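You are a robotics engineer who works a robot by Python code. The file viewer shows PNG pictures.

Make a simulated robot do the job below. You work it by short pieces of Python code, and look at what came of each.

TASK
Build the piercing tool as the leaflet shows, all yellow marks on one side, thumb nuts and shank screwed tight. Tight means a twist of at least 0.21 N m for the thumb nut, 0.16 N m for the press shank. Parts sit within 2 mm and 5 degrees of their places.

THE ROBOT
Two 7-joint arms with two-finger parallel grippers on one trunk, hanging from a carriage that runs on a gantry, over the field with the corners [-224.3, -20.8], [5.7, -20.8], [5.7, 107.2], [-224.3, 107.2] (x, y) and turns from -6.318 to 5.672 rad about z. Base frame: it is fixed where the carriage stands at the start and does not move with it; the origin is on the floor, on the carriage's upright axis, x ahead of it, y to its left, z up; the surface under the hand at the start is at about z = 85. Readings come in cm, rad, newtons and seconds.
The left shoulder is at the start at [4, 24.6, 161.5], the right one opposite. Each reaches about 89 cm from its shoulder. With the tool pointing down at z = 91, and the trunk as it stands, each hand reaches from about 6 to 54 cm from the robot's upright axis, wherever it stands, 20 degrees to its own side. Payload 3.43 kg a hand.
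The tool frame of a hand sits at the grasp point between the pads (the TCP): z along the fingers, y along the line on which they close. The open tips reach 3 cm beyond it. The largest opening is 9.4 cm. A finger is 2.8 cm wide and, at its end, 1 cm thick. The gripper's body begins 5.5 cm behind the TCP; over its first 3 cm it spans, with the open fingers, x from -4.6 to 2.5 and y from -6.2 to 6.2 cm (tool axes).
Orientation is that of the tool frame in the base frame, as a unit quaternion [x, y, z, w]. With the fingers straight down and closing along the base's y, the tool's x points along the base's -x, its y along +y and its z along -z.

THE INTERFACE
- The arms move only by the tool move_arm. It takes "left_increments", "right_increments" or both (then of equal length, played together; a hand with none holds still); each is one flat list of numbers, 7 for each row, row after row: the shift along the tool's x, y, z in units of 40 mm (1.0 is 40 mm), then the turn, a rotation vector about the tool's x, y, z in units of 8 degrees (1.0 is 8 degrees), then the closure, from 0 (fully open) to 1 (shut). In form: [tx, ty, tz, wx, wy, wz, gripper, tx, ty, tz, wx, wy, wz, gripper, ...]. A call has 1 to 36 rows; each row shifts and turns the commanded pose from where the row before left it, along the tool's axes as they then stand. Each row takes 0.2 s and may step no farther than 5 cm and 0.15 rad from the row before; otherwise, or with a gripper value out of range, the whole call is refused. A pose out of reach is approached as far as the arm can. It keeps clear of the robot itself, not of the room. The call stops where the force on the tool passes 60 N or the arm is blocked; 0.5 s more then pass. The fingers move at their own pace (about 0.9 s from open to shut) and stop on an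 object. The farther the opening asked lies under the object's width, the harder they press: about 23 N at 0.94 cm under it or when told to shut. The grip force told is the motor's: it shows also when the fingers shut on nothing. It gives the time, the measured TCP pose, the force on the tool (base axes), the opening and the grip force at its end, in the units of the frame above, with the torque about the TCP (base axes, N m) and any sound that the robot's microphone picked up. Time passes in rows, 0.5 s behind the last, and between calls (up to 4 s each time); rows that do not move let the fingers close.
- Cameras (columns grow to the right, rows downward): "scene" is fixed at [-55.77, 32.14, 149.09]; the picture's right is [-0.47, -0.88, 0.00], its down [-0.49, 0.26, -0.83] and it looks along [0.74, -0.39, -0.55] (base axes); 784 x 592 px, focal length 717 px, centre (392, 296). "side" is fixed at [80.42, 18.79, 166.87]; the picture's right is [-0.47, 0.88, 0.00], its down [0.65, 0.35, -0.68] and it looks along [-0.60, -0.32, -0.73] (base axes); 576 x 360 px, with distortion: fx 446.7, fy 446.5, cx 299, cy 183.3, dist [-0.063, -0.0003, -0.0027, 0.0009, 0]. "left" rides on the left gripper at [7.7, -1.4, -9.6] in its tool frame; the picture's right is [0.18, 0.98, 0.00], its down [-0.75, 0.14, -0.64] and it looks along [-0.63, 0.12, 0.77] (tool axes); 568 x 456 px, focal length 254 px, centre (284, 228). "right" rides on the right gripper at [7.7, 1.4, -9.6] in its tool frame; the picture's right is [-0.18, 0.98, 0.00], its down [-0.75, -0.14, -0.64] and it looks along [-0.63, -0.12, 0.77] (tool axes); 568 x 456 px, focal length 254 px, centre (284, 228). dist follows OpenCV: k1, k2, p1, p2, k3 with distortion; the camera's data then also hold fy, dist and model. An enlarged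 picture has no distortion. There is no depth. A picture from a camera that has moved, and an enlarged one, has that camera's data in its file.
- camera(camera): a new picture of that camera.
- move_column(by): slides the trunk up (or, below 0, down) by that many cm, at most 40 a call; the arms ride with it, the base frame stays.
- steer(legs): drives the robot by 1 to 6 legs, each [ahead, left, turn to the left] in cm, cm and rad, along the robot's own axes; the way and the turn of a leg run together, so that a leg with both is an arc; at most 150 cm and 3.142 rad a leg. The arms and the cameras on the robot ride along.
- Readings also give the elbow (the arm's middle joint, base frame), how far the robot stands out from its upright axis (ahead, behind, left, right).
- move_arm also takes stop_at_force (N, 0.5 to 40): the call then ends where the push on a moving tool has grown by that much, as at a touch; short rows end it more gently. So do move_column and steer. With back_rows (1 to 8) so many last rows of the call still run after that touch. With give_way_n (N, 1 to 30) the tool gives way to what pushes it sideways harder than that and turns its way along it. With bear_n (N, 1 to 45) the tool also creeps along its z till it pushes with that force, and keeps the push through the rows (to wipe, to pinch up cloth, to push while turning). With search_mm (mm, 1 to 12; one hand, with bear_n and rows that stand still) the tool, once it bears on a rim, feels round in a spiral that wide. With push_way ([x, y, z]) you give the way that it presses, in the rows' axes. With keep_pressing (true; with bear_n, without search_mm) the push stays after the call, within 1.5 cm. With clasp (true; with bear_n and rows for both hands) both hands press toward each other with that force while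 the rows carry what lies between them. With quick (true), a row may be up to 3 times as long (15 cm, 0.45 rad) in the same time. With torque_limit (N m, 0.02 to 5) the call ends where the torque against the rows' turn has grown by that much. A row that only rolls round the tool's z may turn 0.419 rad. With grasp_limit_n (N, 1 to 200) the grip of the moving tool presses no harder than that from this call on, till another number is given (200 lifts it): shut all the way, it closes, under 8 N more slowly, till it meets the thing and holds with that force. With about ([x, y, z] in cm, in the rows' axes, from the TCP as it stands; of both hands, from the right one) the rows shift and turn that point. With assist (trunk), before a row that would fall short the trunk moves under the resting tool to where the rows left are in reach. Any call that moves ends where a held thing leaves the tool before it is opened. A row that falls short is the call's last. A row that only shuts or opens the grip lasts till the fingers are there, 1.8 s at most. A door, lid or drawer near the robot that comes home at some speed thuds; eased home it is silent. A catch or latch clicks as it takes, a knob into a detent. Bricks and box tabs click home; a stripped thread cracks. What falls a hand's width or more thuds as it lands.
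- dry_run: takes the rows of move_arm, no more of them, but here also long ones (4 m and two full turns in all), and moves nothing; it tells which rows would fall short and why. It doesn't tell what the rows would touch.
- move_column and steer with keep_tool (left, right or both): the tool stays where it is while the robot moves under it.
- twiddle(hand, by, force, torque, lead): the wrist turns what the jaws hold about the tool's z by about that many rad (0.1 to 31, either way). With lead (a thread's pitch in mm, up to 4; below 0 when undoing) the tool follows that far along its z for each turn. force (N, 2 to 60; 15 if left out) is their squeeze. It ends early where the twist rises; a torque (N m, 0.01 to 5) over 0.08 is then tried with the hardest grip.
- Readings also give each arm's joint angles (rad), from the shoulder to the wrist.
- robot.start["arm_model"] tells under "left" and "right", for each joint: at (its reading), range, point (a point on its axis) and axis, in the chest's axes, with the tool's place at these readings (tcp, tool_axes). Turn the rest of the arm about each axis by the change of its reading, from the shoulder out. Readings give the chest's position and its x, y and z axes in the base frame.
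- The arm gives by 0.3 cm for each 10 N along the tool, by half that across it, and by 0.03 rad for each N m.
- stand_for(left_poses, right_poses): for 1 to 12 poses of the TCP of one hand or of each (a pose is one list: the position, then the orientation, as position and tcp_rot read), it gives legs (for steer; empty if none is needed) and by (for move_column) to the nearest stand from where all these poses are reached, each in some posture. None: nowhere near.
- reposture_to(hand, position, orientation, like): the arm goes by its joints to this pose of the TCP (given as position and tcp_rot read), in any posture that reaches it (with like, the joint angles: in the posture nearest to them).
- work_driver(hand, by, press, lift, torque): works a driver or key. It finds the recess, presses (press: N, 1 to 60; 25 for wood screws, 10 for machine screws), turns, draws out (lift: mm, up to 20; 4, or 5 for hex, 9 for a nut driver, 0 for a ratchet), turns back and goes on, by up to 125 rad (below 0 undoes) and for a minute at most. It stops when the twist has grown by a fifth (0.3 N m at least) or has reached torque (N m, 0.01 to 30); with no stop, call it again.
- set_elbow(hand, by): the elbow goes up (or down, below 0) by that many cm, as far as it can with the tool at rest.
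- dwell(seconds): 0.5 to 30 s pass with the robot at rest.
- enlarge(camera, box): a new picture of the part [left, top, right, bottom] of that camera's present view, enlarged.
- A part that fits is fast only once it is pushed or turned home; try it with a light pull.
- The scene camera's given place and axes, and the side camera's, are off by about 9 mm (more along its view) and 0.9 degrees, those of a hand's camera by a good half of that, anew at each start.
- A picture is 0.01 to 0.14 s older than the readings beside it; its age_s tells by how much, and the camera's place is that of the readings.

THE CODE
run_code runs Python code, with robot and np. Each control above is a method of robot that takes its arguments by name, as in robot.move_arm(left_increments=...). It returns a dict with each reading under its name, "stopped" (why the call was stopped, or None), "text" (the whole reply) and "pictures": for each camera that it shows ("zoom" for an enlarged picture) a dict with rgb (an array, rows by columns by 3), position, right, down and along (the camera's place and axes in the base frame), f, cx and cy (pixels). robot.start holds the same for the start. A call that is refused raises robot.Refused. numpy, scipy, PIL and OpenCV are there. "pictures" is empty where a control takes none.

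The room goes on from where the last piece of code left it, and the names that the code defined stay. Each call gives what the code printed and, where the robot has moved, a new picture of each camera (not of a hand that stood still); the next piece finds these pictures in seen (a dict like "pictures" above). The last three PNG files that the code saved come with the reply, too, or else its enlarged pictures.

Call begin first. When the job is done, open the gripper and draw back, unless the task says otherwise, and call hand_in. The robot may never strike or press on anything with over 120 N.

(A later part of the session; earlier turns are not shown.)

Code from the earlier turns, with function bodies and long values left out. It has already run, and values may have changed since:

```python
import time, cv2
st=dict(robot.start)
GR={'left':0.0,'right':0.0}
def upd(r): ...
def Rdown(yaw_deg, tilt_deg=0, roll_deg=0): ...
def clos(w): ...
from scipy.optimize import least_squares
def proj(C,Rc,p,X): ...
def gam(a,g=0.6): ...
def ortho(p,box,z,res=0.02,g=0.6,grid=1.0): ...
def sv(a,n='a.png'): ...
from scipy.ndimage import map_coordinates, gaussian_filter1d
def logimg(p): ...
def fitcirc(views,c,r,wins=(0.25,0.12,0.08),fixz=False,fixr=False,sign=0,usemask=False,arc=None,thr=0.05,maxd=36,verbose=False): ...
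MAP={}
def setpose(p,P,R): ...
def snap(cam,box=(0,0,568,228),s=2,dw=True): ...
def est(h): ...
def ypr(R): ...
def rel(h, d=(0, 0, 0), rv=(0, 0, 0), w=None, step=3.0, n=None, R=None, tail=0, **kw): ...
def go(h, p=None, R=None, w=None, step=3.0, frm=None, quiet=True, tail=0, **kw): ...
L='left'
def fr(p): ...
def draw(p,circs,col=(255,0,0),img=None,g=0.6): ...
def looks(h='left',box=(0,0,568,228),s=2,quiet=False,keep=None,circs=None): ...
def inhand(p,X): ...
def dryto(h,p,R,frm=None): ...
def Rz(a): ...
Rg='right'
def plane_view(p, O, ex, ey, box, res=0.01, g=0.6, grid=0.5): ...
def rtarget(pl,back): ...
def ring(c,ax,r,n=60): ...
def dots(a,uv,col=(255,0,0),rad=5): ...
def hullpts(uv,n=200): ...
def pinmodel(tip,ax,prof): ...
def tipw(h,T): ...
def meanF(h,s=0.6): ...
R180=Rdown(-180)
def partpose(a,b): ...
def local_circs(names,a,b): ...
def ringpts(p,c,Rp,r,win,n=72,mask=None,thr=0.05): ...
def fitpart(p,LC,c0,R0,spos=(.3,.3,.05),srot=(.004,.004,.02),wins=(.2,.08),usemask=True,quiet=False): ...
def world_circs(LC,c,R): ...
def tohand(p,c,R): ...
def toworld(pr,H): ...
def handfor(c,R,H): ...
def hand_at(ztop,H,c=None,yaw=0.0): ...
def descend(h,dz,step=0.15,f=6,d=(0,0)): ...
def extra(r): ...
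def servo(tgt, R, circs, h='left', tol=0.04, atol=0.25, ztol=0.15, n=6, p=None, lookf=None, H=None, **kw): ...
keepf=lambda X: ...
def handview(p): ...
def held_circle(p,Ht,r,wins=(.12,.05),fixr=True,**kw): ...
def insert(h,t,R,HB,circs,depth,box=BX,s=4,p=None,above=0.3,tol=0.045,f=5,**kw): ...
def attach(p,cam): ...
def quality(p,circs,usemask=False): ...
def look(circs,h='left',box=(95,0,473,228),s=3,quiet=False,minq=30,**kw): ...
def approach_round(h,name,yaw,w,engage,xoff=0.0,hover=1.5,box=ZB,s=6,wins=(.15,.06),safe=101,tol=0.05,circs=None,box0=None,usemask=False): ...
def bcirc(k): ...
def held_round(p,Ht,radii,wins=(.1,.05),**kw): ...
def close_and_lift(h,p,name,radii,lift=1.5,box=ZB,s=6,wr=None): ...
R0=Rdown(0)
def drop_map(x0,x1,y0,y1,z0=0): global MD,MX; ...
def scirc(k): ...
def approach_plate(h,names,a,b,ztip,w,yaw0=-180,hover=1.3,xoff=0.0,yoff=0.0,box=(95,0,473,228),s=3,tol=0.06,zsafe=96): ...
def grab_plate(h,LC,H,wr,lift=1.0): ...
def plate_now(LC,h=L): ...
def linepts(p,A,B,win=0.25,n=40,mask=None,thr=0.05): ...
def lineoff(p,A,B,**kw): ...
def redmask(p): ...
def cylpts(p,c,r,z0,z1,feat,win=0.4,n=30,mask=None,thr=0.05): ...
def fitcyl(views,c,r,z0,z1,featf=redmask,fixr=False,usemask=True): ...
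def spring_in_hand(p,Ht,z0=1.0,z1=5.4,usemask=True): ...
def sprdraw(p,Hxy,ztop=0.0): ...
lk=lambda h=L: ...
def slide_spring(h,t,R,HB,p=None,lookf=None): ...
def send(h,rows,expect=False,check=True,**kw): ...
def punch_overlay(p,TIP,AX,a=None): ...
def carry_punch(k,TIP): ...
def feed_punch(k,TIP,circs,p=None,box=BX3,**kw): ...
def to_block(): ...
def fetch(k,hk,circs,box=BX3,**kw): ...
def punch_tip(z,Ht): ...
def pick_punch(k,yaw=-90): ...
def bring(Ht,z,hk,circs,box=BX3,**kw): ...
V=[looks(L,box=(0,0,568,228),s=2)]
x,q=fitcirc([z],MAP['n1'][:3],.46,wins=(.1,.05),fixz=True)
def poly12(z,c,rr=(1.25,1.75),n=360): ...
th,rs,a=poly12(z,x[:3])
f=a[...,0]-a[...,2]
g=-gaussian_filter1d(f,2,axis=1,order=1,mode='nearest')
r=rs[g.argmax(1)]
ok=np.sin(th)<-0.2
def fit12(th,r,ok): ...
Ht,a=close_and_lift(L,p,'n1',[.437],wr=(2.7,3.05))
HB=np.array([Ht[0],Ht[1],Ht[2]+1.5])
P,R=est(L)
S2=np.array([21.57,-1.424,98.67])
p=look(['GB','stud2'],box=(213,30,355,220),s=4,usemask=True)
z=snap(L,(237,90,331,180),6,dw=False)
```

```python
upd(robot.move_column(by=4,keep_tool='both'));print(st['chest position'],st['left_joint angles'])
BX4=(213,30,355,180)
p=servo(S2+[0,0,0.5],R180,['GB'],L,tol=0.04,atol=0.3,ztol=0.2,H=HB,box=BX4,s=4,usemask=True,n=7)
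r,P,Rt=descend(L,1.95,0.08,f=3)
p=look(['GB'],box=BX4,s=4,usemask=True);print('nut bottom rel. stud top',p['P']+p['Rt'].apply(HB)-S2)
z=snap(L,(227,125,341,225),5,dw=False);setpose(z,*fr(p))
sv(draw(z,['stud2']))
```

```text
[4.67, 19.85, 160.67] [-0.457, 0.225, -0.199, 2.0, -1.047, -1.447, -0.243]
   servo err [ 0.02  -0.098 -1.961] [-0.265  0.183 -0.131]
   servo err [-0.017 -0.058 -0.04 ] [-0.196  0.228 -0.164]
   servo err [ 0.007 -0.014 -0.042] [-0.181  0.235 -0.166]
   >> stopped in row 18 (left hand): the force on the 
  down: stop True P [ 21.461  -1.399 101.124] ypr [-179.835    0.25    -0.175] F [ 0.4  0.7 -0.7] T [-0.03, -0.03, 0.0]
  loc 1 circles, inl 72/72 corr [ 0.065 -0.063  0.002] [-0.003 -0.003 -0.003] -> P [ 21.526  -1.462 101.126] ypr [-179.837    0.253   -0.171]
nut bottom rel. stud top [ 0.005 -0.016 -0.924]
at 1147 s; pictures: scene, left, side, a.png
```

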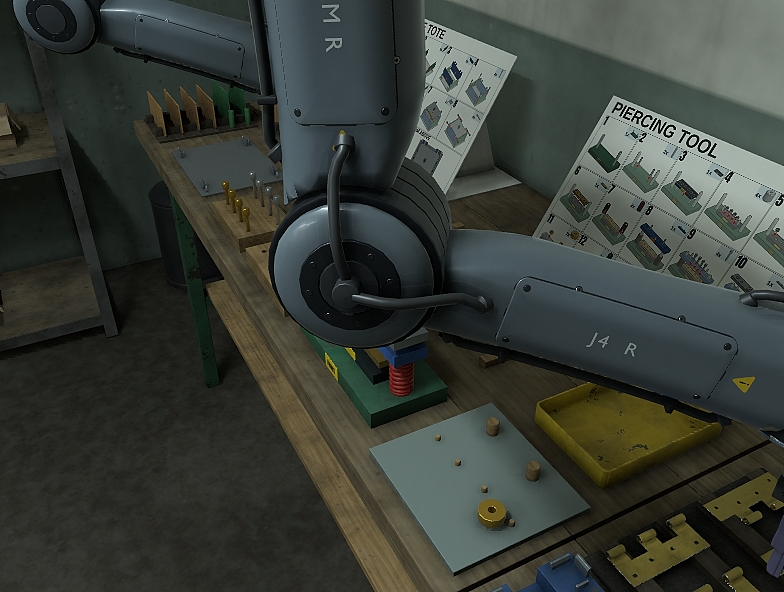

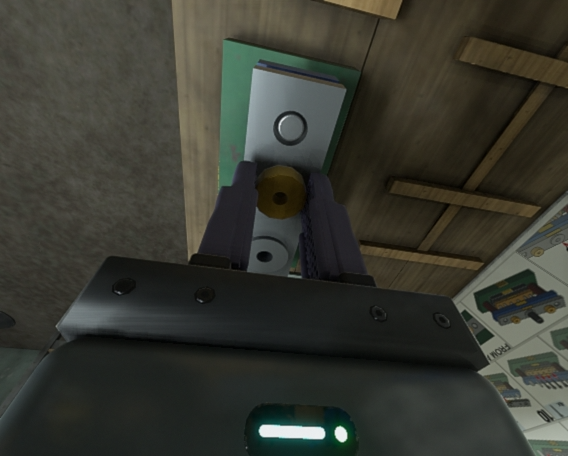

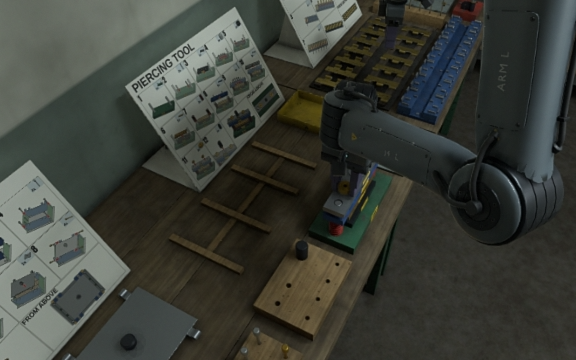

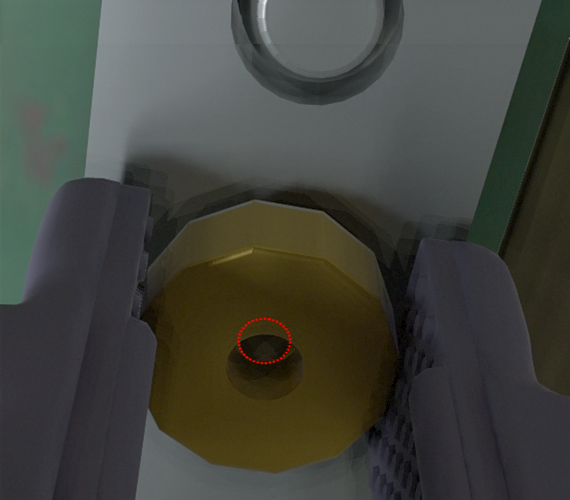

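```python
def nut_z(h,S,circs,box=BX4,z0=None):
    p=look(circs,h,box=box,s=4,usemask=True,quiet=True)
    z=snap(h,(227,125,341,225),5,dw=False);setpose(z,*fr(p))
    # height of the bore's rim on the known axis
    best=None
    for zz in ([z0] if z0 else np.arange(98.6,99.5,.1)):
        x,q=fitcirc([z],[S[0],S[1],zz],.437,wins=(.08,.04),fixz=True,fixr=True)
        if x is None: continue
        d=x[:3]-z['C'];t=np.dot(S[:2]-z['C'][:2],d[:2])/np.dot(d[:2],d[:2]);X=z['C']+t*d
        if best is None or q[0]>best[1][0]: best=(X,q)
    print('  nut top',best,'hand',p['P'],ypr(p['Rt']));return best[0],p,z
X,p,z=nut_z(L,S2,['GB'],z0=99.25)
r=robot.twiddle(hand='left',by=6.3,force=15,torque=0.06,lead=1.25);upd(r);print(r['text'])
```

```text
nut top (array([21.572, -1.438, 99.233]), (72, 72, 0.0043)) hand [ 21.526  -1.462 101.126] [-179.838    0.252   -0.171]
t: 1167.0
left_position: [21.7, -1.37, 101.03]
left_tcp_rot: [0.008, 1.0, 0.0, 0.0]
left_ft_force: [0.3, 0.2, 0.5]
left_mean force: [-0.01, 0.14, 0.21]
left_wrist_torque: [0.0, -0.05, 0.0]
left_grip_width: 4.56
left_gripper_force: 0.0
left_joint angles: [0.627, 0.738, -1.674, 1.888, -0.941, -0.862, -2.262]
left_elbow: [49.8, 0.28, 138.42]
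right_position: [-40.01, -13.71, 100.08]
right_tcp_rot: [0.576, 0.818, -0.003, 0.001]
right_ft_force: [-0.5, -0.3, -0.5]
right_mean force: [-0.19, -0.14, 0.17]
right_wrist_torque: [0.0, -0.06, 0.01]
right_grip_width: 4.21
right_gripper_force: 0.0
right_joint angles: [-0.087, 0.003, 0.625, 1.522, -0.417, -1.435, -0.553]
right_elbow: [-21.94, 16.18, 126.68]
trunk travel left (down, up): [-75.9, 2.2]
robot x, y, heading: [4.71, 19.86, -1.576]
stands out: [38.5, 9.4, 52.0, 50.0]
chest position: [4.68, 19.84, 160.67]
chest axes: [[-0.0018, -1.0, 0.0], [1.0, -0.0018, 0.0], [0.0, 0.0, 1.0]]
fingers rolled: 6.301
strokes: 3
at 1167 s; pictures: scene, left, side, 2463_zoom.png, 2464_zoom.png, 2465_zoom.png
```

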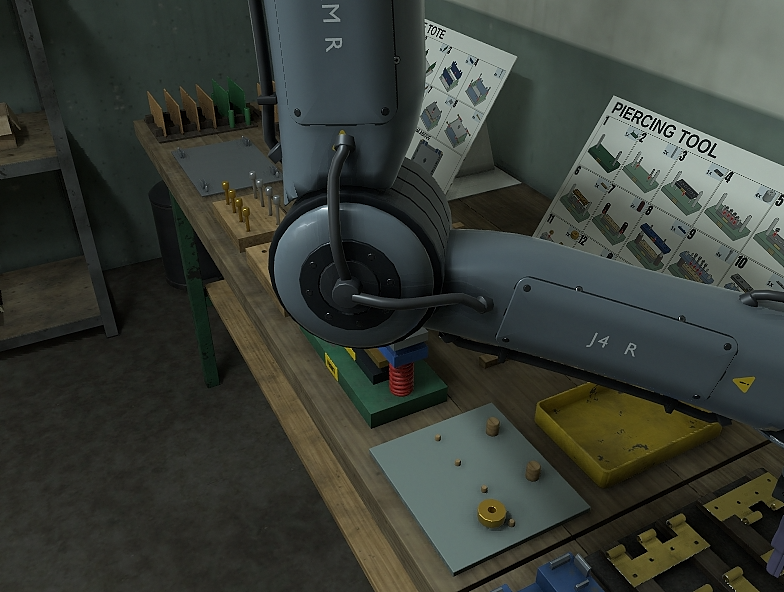

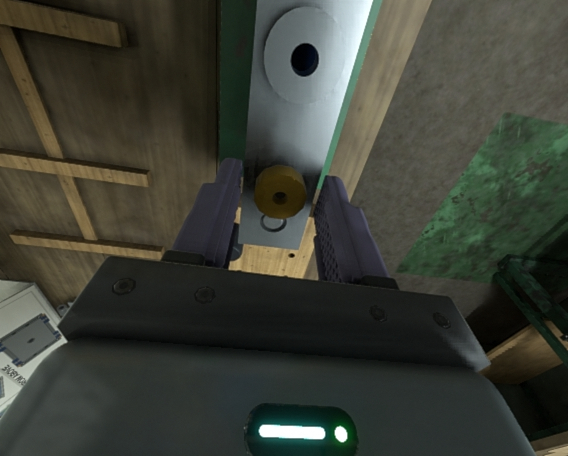

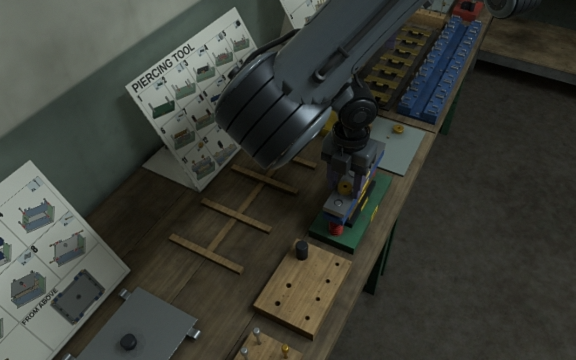

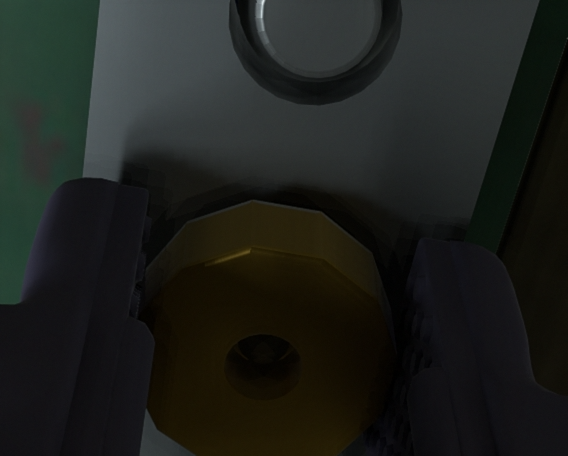

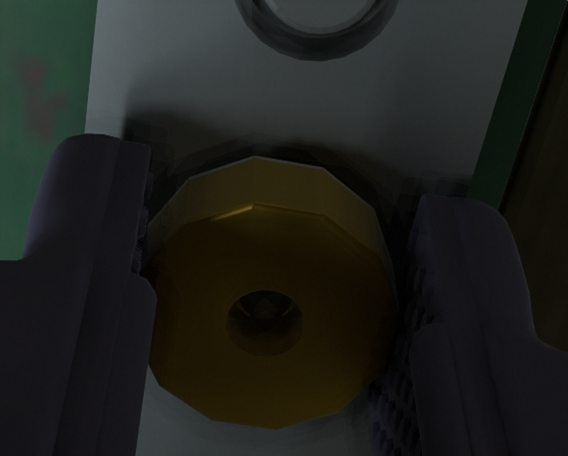

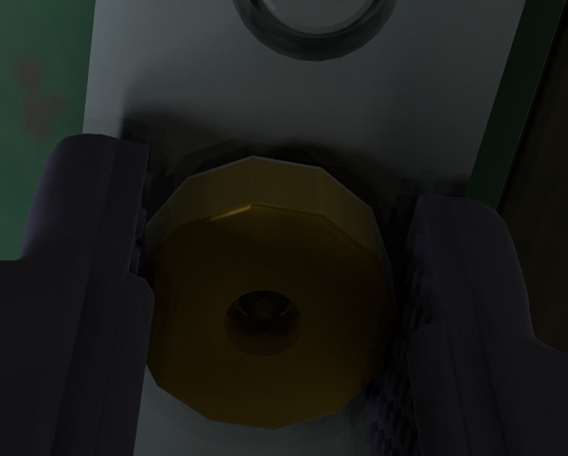

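```python
GR[L]=clos(st['left_grip_width'])
X,p,z=nut_z(L,S2,['boss','boss_h'],box=(213,0,380,150),z0=99.1)
print(inhand(p,X))
sv(draw(z,[np.r_[X,.437]]))
```

```text
nut top (array([21.571, -1.433, 99.091]), (45, 46, 0.0022)) hand [ 21.586  -1.424 101.035] [-0.925 -0.064 -0.006]
[ 0.017 -0.009  1.943]
at 1168 s; pictures: scene, side, a.png
```

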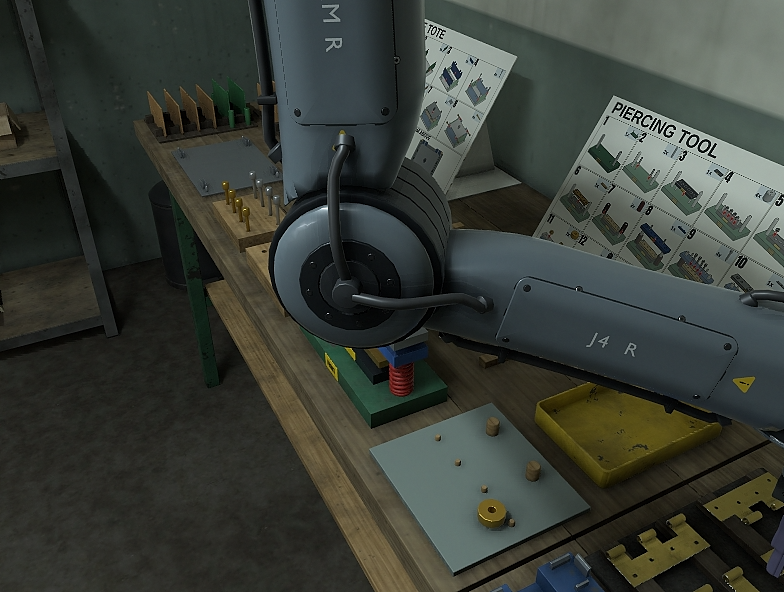

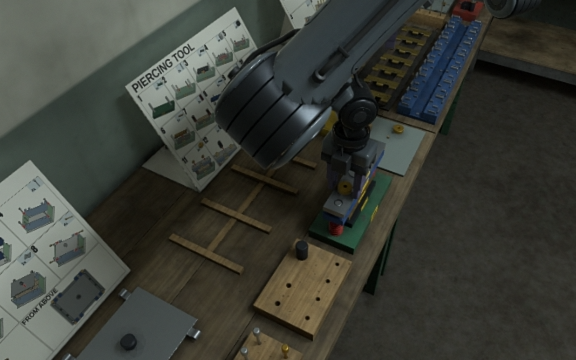

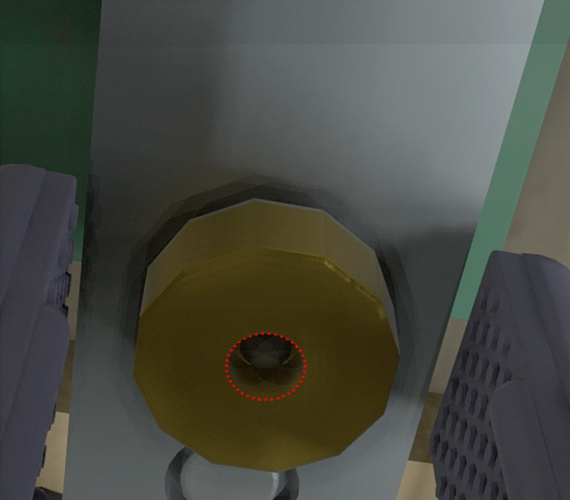

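```python
def tw(h,by,force=15,torque=0.06,lead=1.25):
    r=robot.twiddle(hand=h,by=by,force=force,torque=torque,lead=lead);upd(r);GR[h]=clos(st[h+'_grip_width'])
    t=r['text'].split('\n');i=[k for k,l in enumerate(t) if l.startswith('chest axes')][0]
    print('TW',r['stopped'],'|',' | '.join(t[i+1:]),'| t',st['t'],'w',st[h+'_grip_width'],'q',st[h+'_joint angles']);P,R=est(h);print('   ',P,ypr(R));return r
r=tw(L,12.6)
sv(gam(robot.enlarge(camera='left',box=[227,125,341,225])['pictures']['zoom']['rgb'],.6))
```

```text
TW None | fingers rolled: 12.601 | strokes: 5 | t 1221.7 w 4.56 q [0.696, 0.721, -1.78, 1.887, -0.892, -0.848, -2.276]
    [ 21.536  -1.315 100.67 ] [-3.665 -0.273 -0.566]
at 1222 s; pictures: scene, left, side, a.png
```

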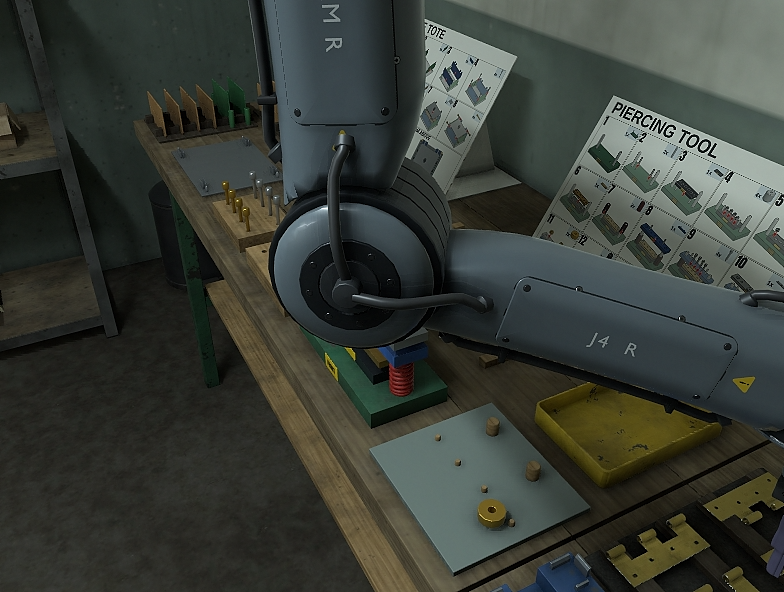

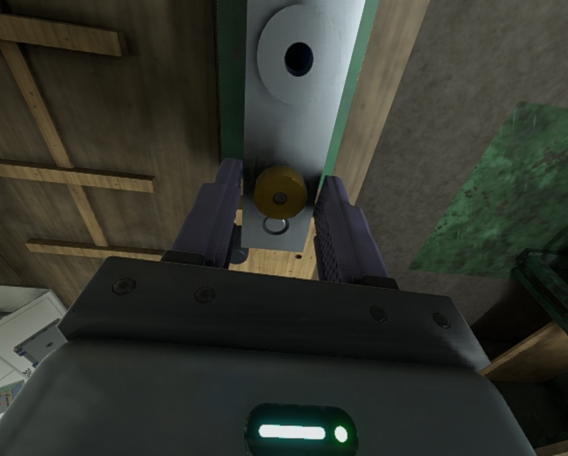

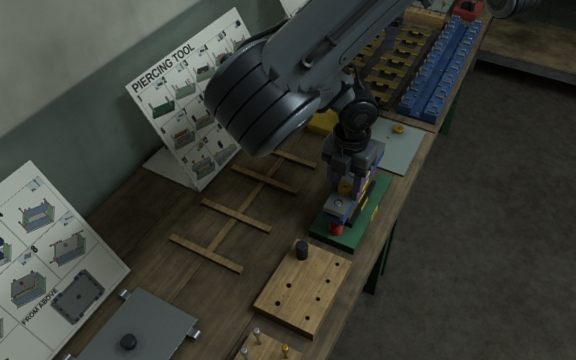

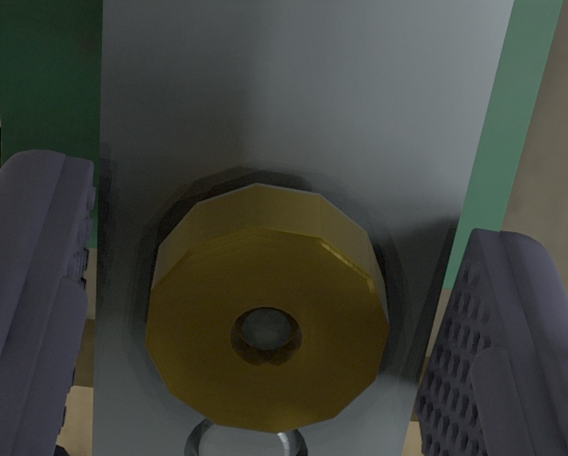

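```python
X,p,z=nut_z(L,S2,['boss','boss_h'],box=(213,0,380,150),z0=98.83)
print(inhand(p,X))
r=tw(L,7.0)
sv(gam(robot.enlarge(camera='left',box=[227,125,341,225])['pictures']['zoom']['rgb'],.6))
```

```text
nut top (array([21.572, -1.443, 98.811]), (68, 68, 0.0025)) hand [ 21.589  -1.41  100.687] [-3.656 -0.271 -0.571]
[ 0.024 -0.015  1.876]
TW the twist at the wrist rose to the torque asked for | fingers rolled: 6.458 | strokes: 4 | stopped: the twist at the wrist rose to the torque asked for | t 1262.1 w 4.58 q [0.585, 0.744, -1.641, 1.88, -0.909, -0.883, -1.719]
    [ 21.504  -1.408 100.537] [33.137  0.42  -0.577]
at 1262 s; pictures: scene, left, side, a.png
```

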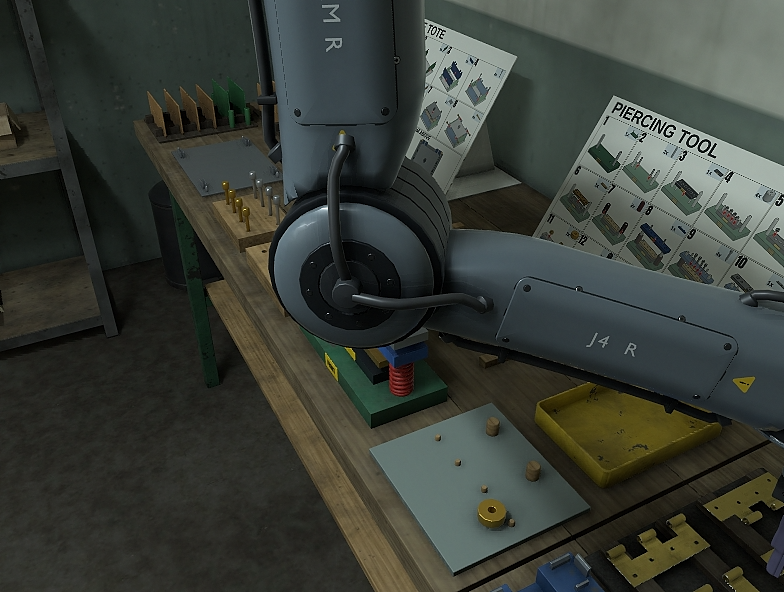

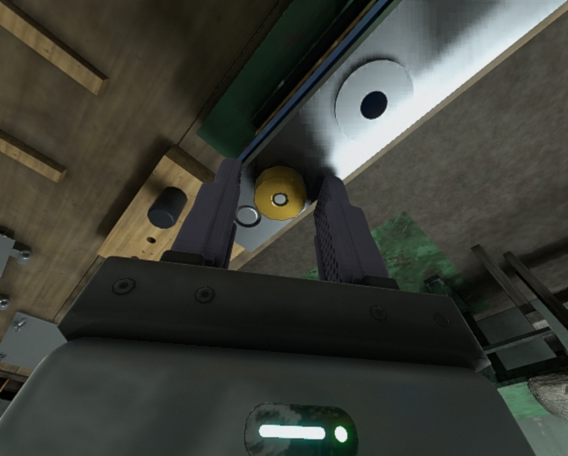

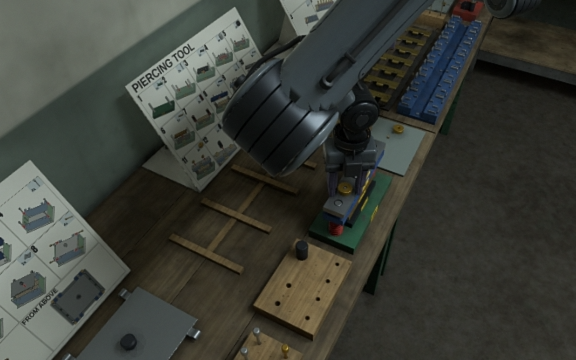

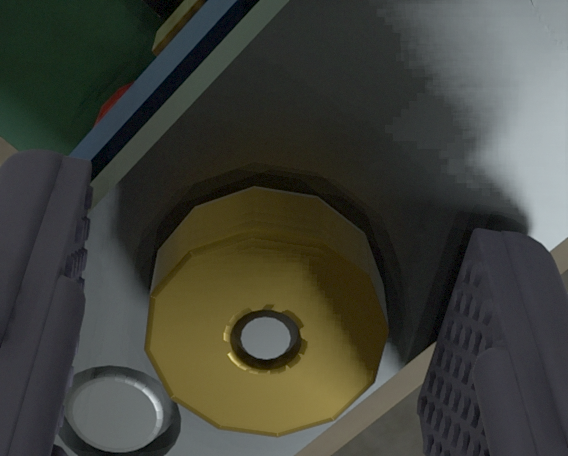

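```python
X,p,z=nut_z(L,S2,['boss','boss_h'],box=(300,20,440,170),z0=98.68)
rel(L,(0,0,2),step=.5,stop_at_force=4);rel(L,(0,0,3),step=1)
P,R=est(L)
for y in (90,150,200):
    go(L,[P[0],P[1],105.5],Rdown(y));print(y,st['left_joint angles'],st['left_elbow'])
go(L,[15,-6.5,105],Rdown(-100));print(st['left_joint angles'],st['left_elbow'])
V=[looks(L,box=(30,0,530,228),s=3)]
for k in ('boss_h','boss','GA','GB'):
    print(k,MAP[k],fitcirc(V,MAP[k][:3],MAP[k][3],wins=(.15,.06),fixr=True,usemask=True))
sv(draw(V[0],['boss_h','boss','GA','GB','stud1']))
```

```text
nut top (array([21.572, -1.426, 98.707]), (72, 72, 0.0029)) hand [ 21.563  -1.391 100.551] [33.133  0.421 -0.576]
90 [0.487, 0.768, -1.4, 2.018, -1.232, -0.927, -0.552] [50.61, 2.8, 137.47]
150 [0.339, 0.747, -1.218, 2.009, -1.3, -0.99, 0.422] [49.97, 6.05, 135.58]
200 [0.333, 0.745, -1.211, 2.004, -1.306, -0.983, 1.295] [50.08, 5.91, 135.43]
[0.66, 0.529, -1.492, 1.82, -1.311, -0.845, 2.532] [44.1, -3.39, 136.39]
  sift 173 med 0.30 corr [-0.038  0.006 -0.022] [ 0.013  0.03  -0.042] -> P [ 14.974  -6.467 105.001] ypr [-100.444   -0.066    0.059]
boss_h [15.187 -1.385 97.64   0.63 ] (array([15.17 , -1.365, 97.731,  0.63 ]), (72, 72, 0.0015))
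boss [15.18 -1.39 97.62  1.8 ] (array([15.17 , -1.404, 97.501,  1.8  ]), (52, 52, 0.0031))
GA [ 5.619 -1.363 97.258  0.93 ] (array([ 5.608, -1.378, 97.338,  0.93 ]), (72, 72, 0.0024))
GB [24.755 -1.404 97.258  0.93 ] (array([24.76 , -1.375, 97.158,  0.93 ]), (70, 71, 0.0022))
at 1274 s; pictures: scene, left, side, a.png
```

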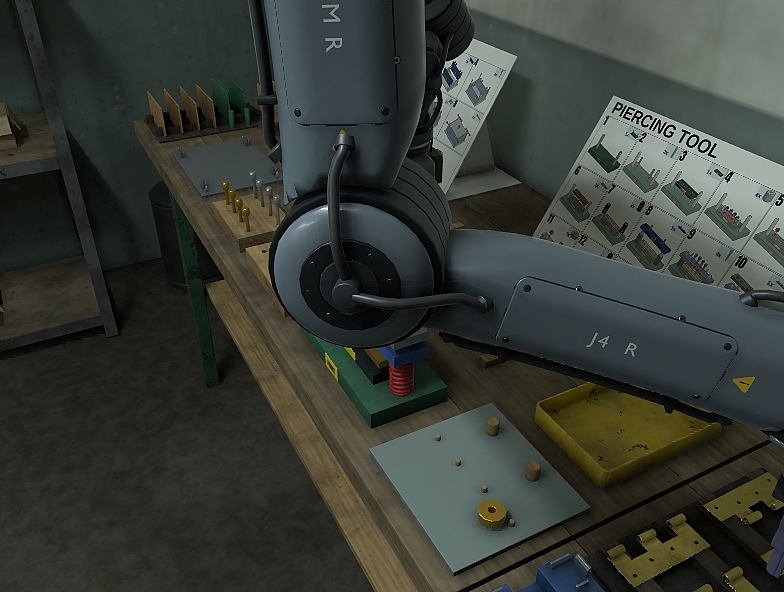

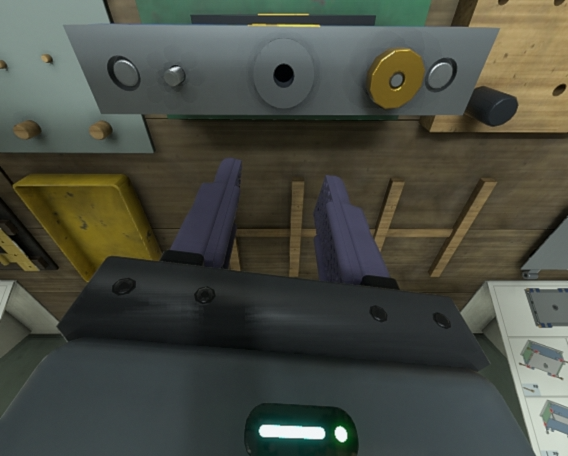

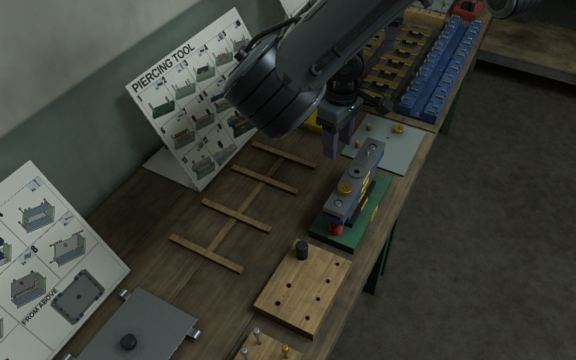

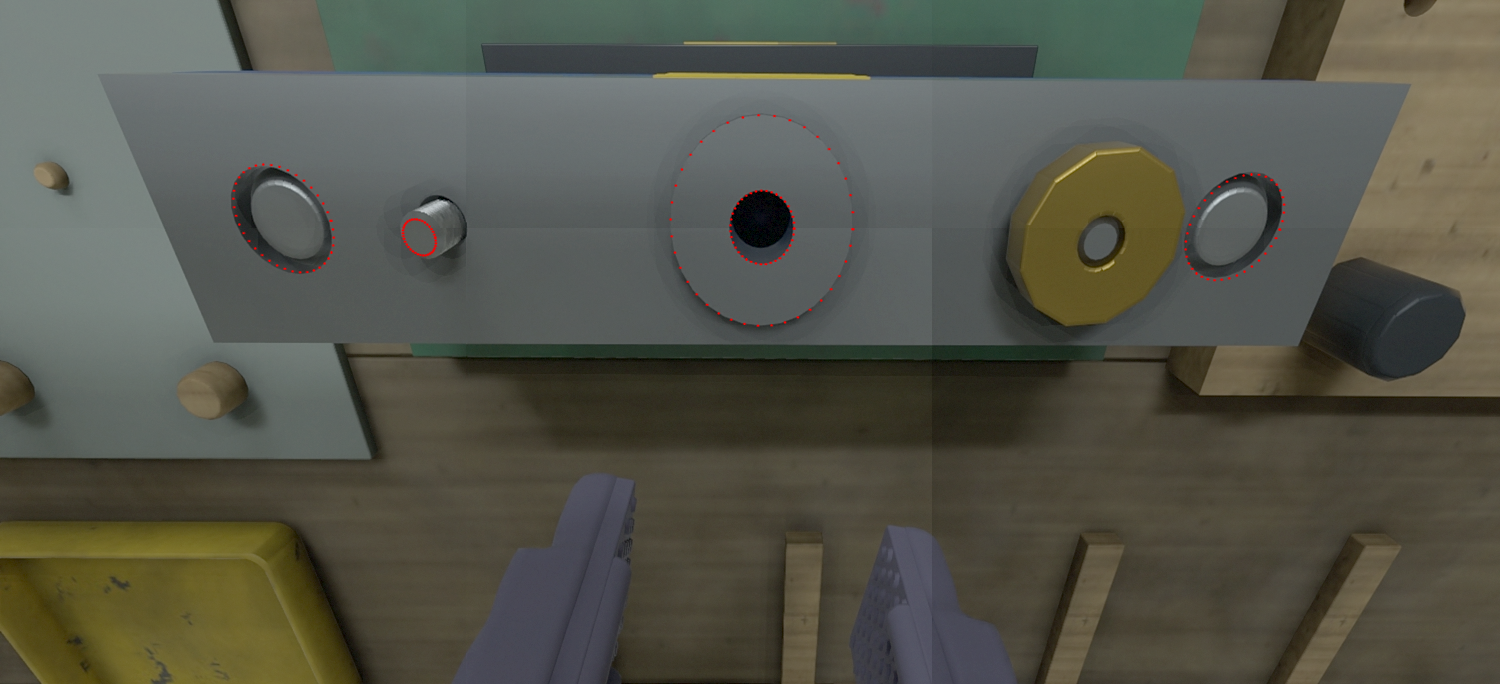

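```python
go(L,[40,-12,106],Rdown(-130))
upd(robot.set_elbow(hand='left',by=-10));print(st['left_joint angles'],st['left_elbow'])
print(dryto(Rg,[-15.6,-.8,89],Rdown(-90)))
go(Rg,[-15.6,-.8,100],Rdown(-90),w=4.4)
p0=looks(Rg)
go(Rg,[-15.6,-.8,94],Rdown(-90),step=1.5,stop_at_force=5)
p=looks(Rg);z=snap(Rg,(237,110,331,200),6,dw=False);setpose(z,*fr(p))
x,q=fitcirc([z],[-15.59,-.82,87.265],.437,wins=(.15,.05),fixz=True);print(x,q)
th,rs,a=poly12(z,x[:3])
f=a[...,0]-a[...,2];g=-gaussian_filter1d(f,2,axis=1,order=1,mode='nearest');r=rs[g.argmax(1)]
print(fit12(th,r,np.sin(th)<-0.2))
sv(ortho(z,(-18.5,-12.8,-3.7,1.5),x[2],res=0.01));print(st['right_joint angles'])
```

```text
[0.021, 0.897, -0.454, 1.761, -1.299, -0.74, 1.129] [54.63, 12.26, 138.55]
every row is in reach
  sift 22 med 0.39 corr [0.062 0.071 0.02 ] [ 0.005 -0.021 -0.012] -> P [-15.611  -0.79   99.984] ypr [-89.977  -0.149   0.109]
  sift 8 med 0.46 corr [-0.017 -0.066  0.014] [-0.005 -0.012 -0.009] -> P [-15.5    -0.693  93.942] ypr [-89.989  -0.087   0.12 ]
[-15.606  -0.832  87.265   0.437] (57, 72, 0.0019)
(np.float64(10.207478138061266), array([1.431, 0.015, 0.001]), np.float64(0.006203513870441872))
[-0.548, 0.051, -0.178, 1.71, 0.12, -1.159, 0.066]
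at 1284 s; pictures: scene, right, left, side, a.png
```

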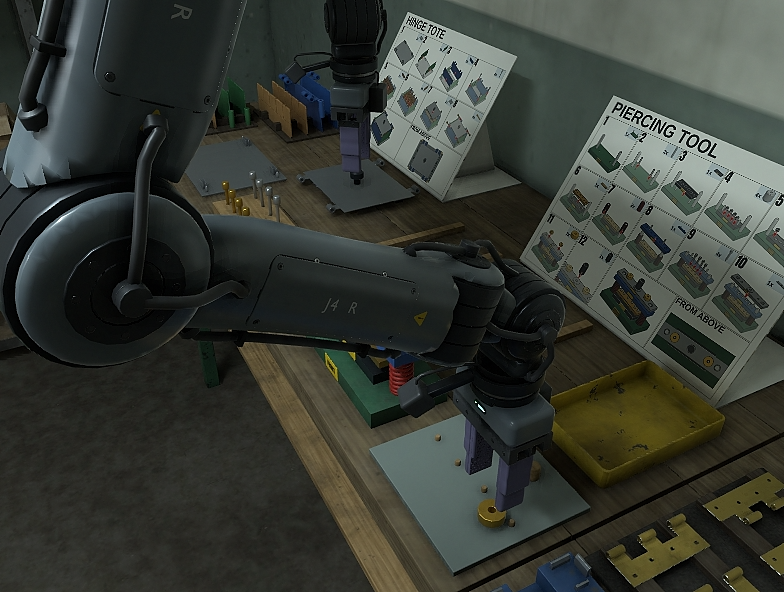

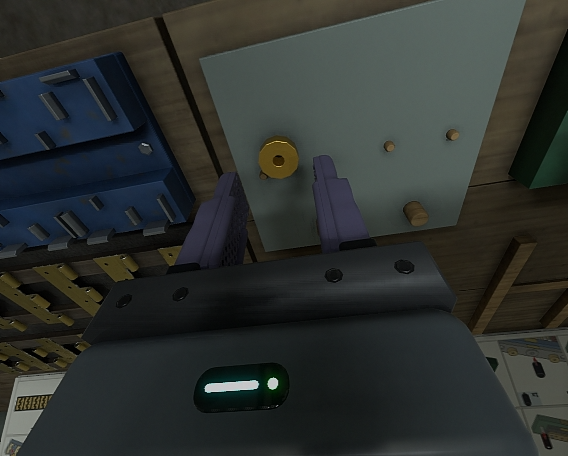

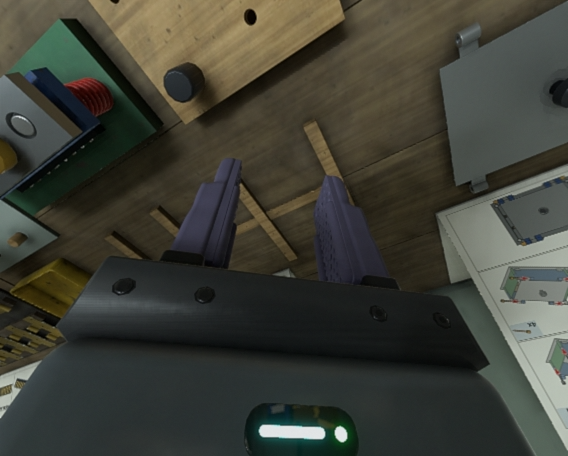

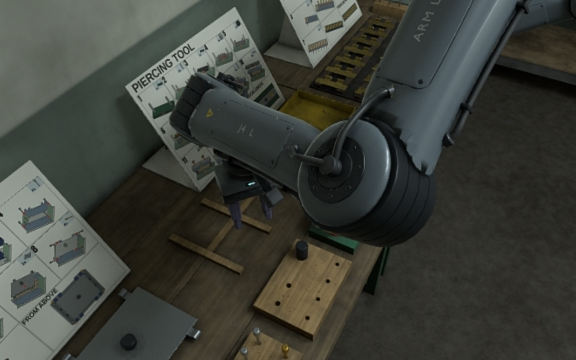

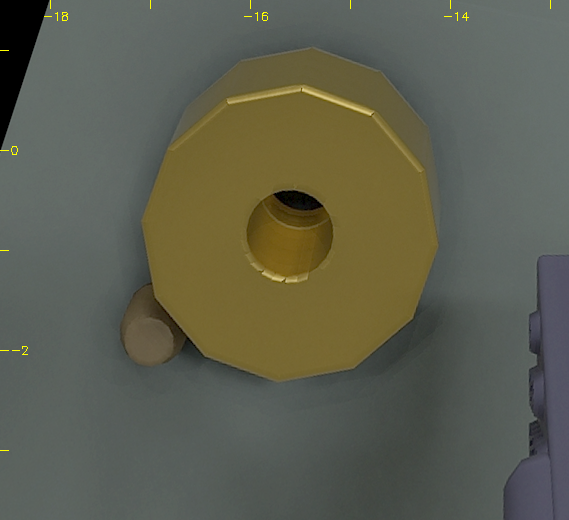

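```python
MAP['n2']=np.array([-15.603,-0.83,87.265,.437])
go(Rg,[-15.6,-.83,94],Rdown(-139.8))
p=approach_round(Rg,'n2',-139.8,4.4,1.15,safe=None,hover=1.0,wins=(.15,.05),tol=0.05)
print(ypr(p['Rt']))
Ht,a=close_and_lift(Rg,p,'n2',[.437],wr=(2.7,3.05))
print(meanF(Rg))
sv(a)
```

```text
servo err [ 0.088 -0.007 -0.03 ] [-0.06  -0.195  0.076]
   servo err [-0.033  0.093  0.085] [-0.054 -0.156  0.095]
   servo err [-0.002 -0.098  0.018] [-0.107 -0.134  0.103]
   servo err [ 0.044  0.    -0.096] [-0.08  -0.172  0.069]
   servo err [-0.053  0.051 -0.005] [-0.062 -0.221  0.051]
   servo err [0.056 0.009 0.029] [-0.078 -0.209  0.039]
  in hand [0.046 0.025 1.821]
[-139.838   -0.109   -0.194]
right t 1295.8 p [-15.66  -0.79  89.02] ypr [-139.397   -0.028   -0.255] F [0.5, 0.1, -0.1] T [0.02, 0.01, -0.01] w 2.93 gf 23.0 stop None
  part 1 circ inl 49/67 corr [ 0.009 -0.018  0.   ] [-0. -0.  0.]
  held [ 0.037 -0.018  1.821] was [0.046 0.025 1.821] w 2.93
[-0.3 -0.6 -0.8]
at 1298 s; pictures: scene, right, side, a.png
```

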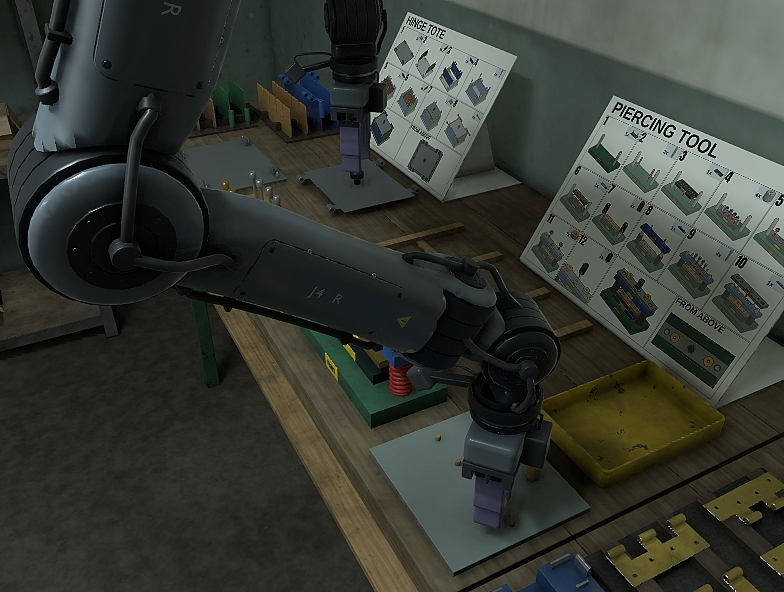

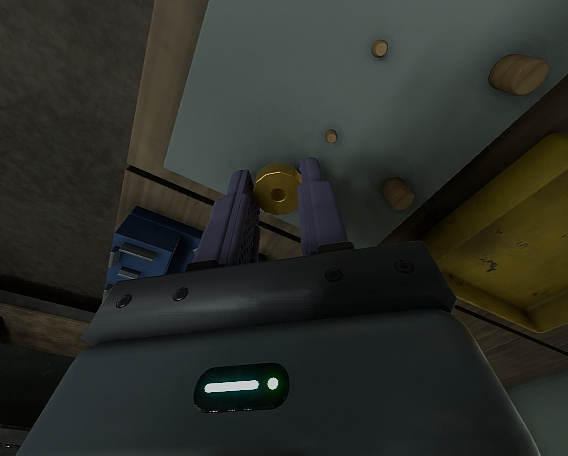

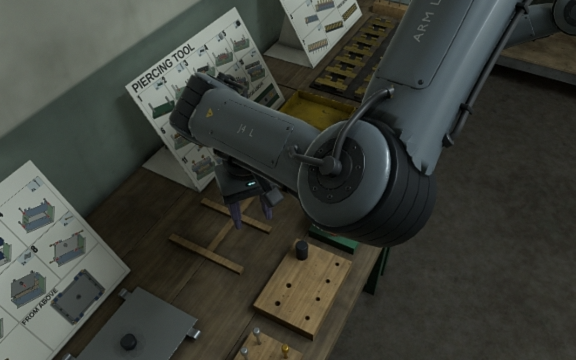

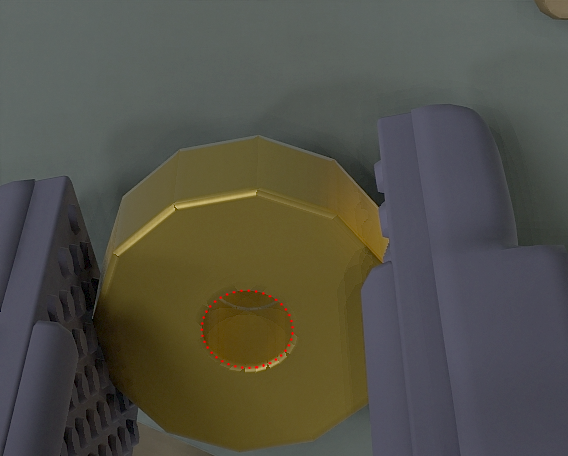

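```python
HB=np.array([Ht[0],Ht[1],Ht[2]+1.5])
P,R=est(Rg);rel(Rg,(0,0,105-P[2]),step=1.5,stop_at_force=5)
go(Rg,[-3,-2,105.5],Rdown(-70))
S1=np.array([8.776,-1.405,98.67]);MAP['stud1']=np.r_[S1,.295]
go(Rg,S1+[0,0,3.6]-R0.apply(HB),R0)
p=look(['GA','stud1'],Rg,box=(213,30,355,220),s=4,usemask=True)
print(p['P']+p['Rt'].apply(HB)-S1,st['right_joint angles'],st['chest position'])
z=snap(Rg,(237,90,331,180),6,dw=False);setpose(z,*fr(p))
print(fitcirc([z],S1,.295,wins=(.1,.05),fixz=True,fixr=True),fitcirc([z],MAP['GA'][:3],.93,wins=(.1,.05),fixz=True,fixr=True))
sv(draw(z,['GA','stud1']))
```

```text
loc 2 circles, inl 114/131 corr [-0.009  0.065 -0.027] [ 0.015 -0.003 -0.017] -> P [  8.777  -1.39  105.661] ypr [-0.377  0.097  0.007]
[-0.042 -0.003  3.67 ] [-0.099, 0.131, -0.958, 1.766, -0.274, -1.604, -0.328] [4.73, 19.71, 160.53]
(array([ 8.783, -1.386, 98.67 ,  0.295]), (41, 48, 0.0029)) (array([ 5.616, -1.369, 97.258,  0.93 ]), (72, 72, 0.004))
at 1310 s; pictures: scene, right, side, a.png
```

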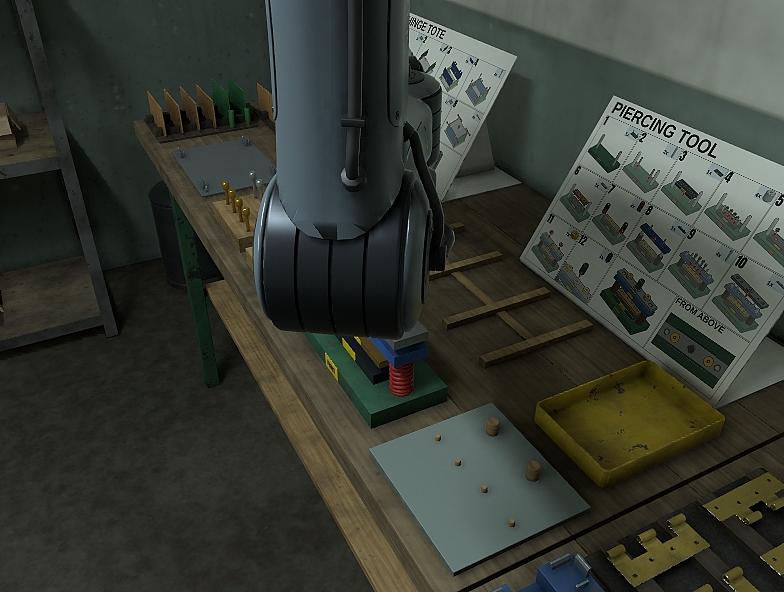

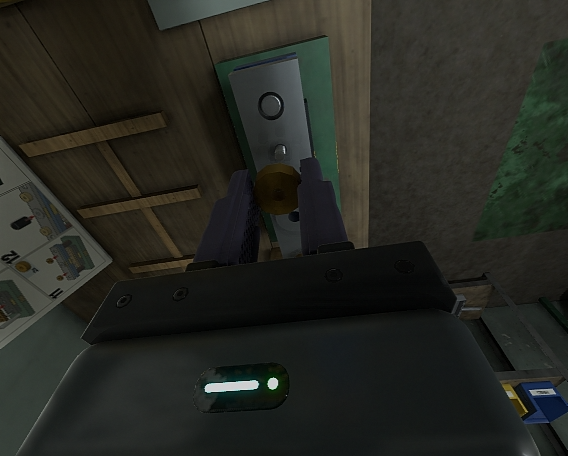

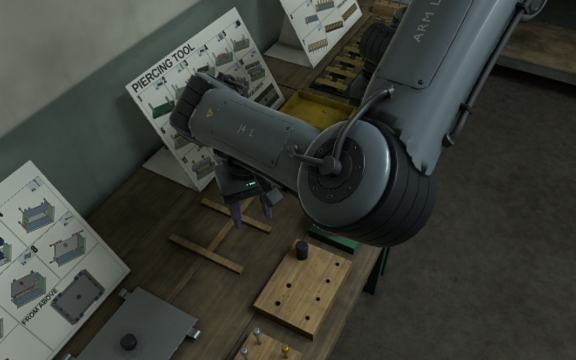

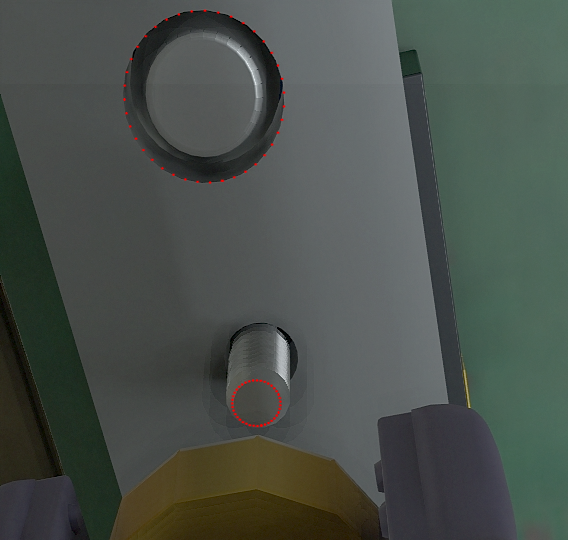

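```python
S1=np.array([8.783,-1.388,98.67]);MAP['stud1']=np.r_[S1,.295]
p=servo(S1+[0,0,0.5],R0,['GA'],Rg,tol=0.045,atol=0.4,ztol=0.2,H=HB,box=BX4,s=4,usemask=True,n=7,p=p)
r,P,Rt=descend(Rg,1.95,0.08,f=3)
p=look(['GA'],Rg,box=BX4,s=4,usemask=True);print('nut bottom rel. stud top',p['P']+p['Rt'].apply(HB)-S1)
X,p,z=nut_z(Rg,S1,['GA'],z0=99.25)
sv(draw(z,['stud1']))
```

```text
servo err [ 0.049  0.02  -3.17 ] [-0.008 -0.097  0.377]
   servo err [-0.099  0.018  0.038] [ 0.012 -0.152  0.378]
   servo err [ 0.049 -0.07  -0.057] [ 0.008 -0.171  0.358]
   servo err [ 0.042 -0.06  -0.06 ] [ 0.013 -0.168  0.377]
   servo err [-0.009  0.073  0.071] [ 0.015 -0.166  0.344]
   servo err [0.086 0.02  0.011] [ 0.013 -0.137  0.353]
   servo err [-0.075  0.022 -0.083] [ 0.018 -0.106  0.341]
   servo err [ 0.003 -0.025  0.097] [ 0.007 -0.146  0.353]
   >> stopped in row 19 (right hand): the force on the
  down: stop True P [  8.795  -1.373 101.084] ypr [-0.408  0.132 -0.048] F [-0.8 -0.8 -2.4] T [-0.01, -0.05, 0.0]
  loc 1 circles, inl 70/72 corr [ 0.017  0.023 -0.013] [ 0.002 -0.001 -0.001] -> P [  8.812  -1.352 101.071] ypr [-0.408  0.13  -0.047]
nut bottom rel. stud top [-0.016  0.015 -0.92 ]
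  nut top (array([ 8.787, -1.371, 99.198]), (56, 56, 0.003)) hand [  8.812  -1.351 101.071] [-0.406  0.133 -0.048]
at 1323 s; pictures: scene, right, side, a.png
```

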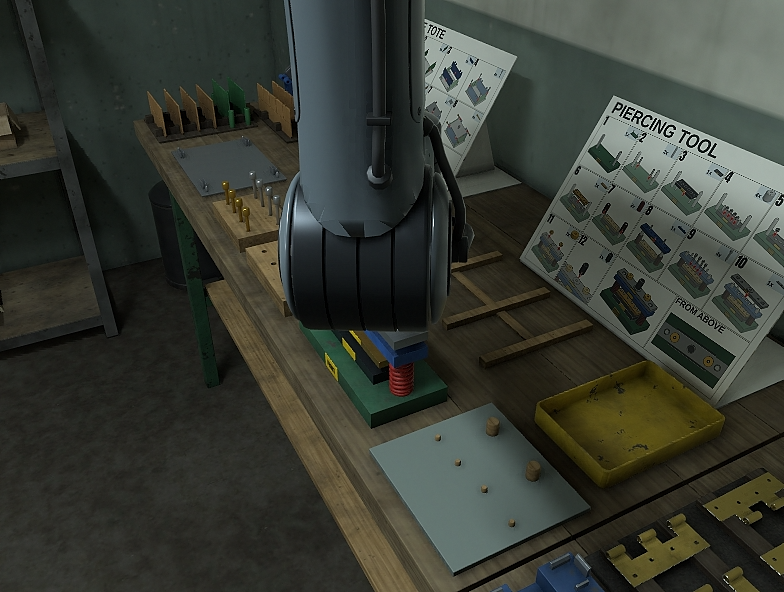

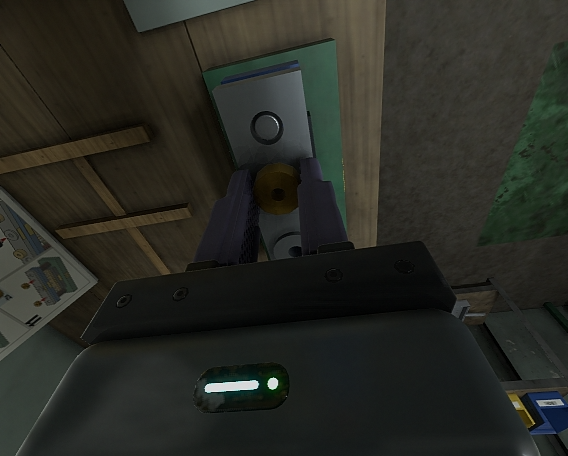

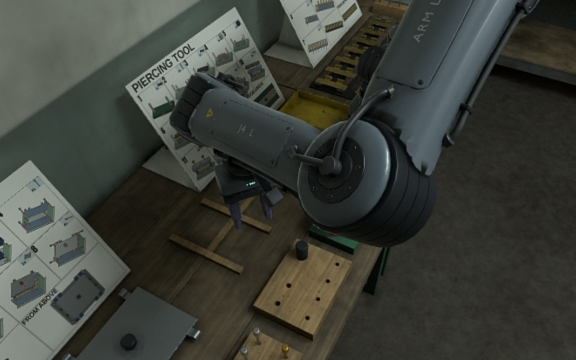

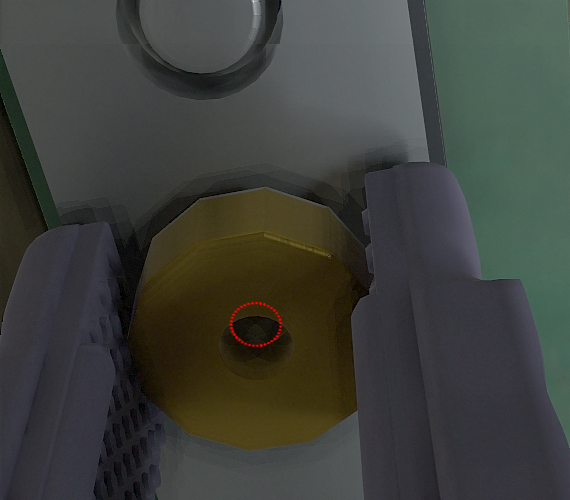

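```python
r=tw(Rg,12.6)
sv(gam(robot.enlarge(camera='right',box=[227,125,341,225])['pictures']['zoom']['rgb'],.6))
print(st['right_elbow'])
```

```text
TW None | fingers rolled: 12.601 | strokes: 6 | t 1373.3 w 4.55 q [-0.042, 0.148, -1.033, 1.618, -0.227, -1.463, -0.253]
    [  8.824  -1.416 100.864] [-3.19   0.18  -0.896]
[-22.17, 15.44, 126.91]
at 1373 s; pictures: scene, right, side, a.png
```

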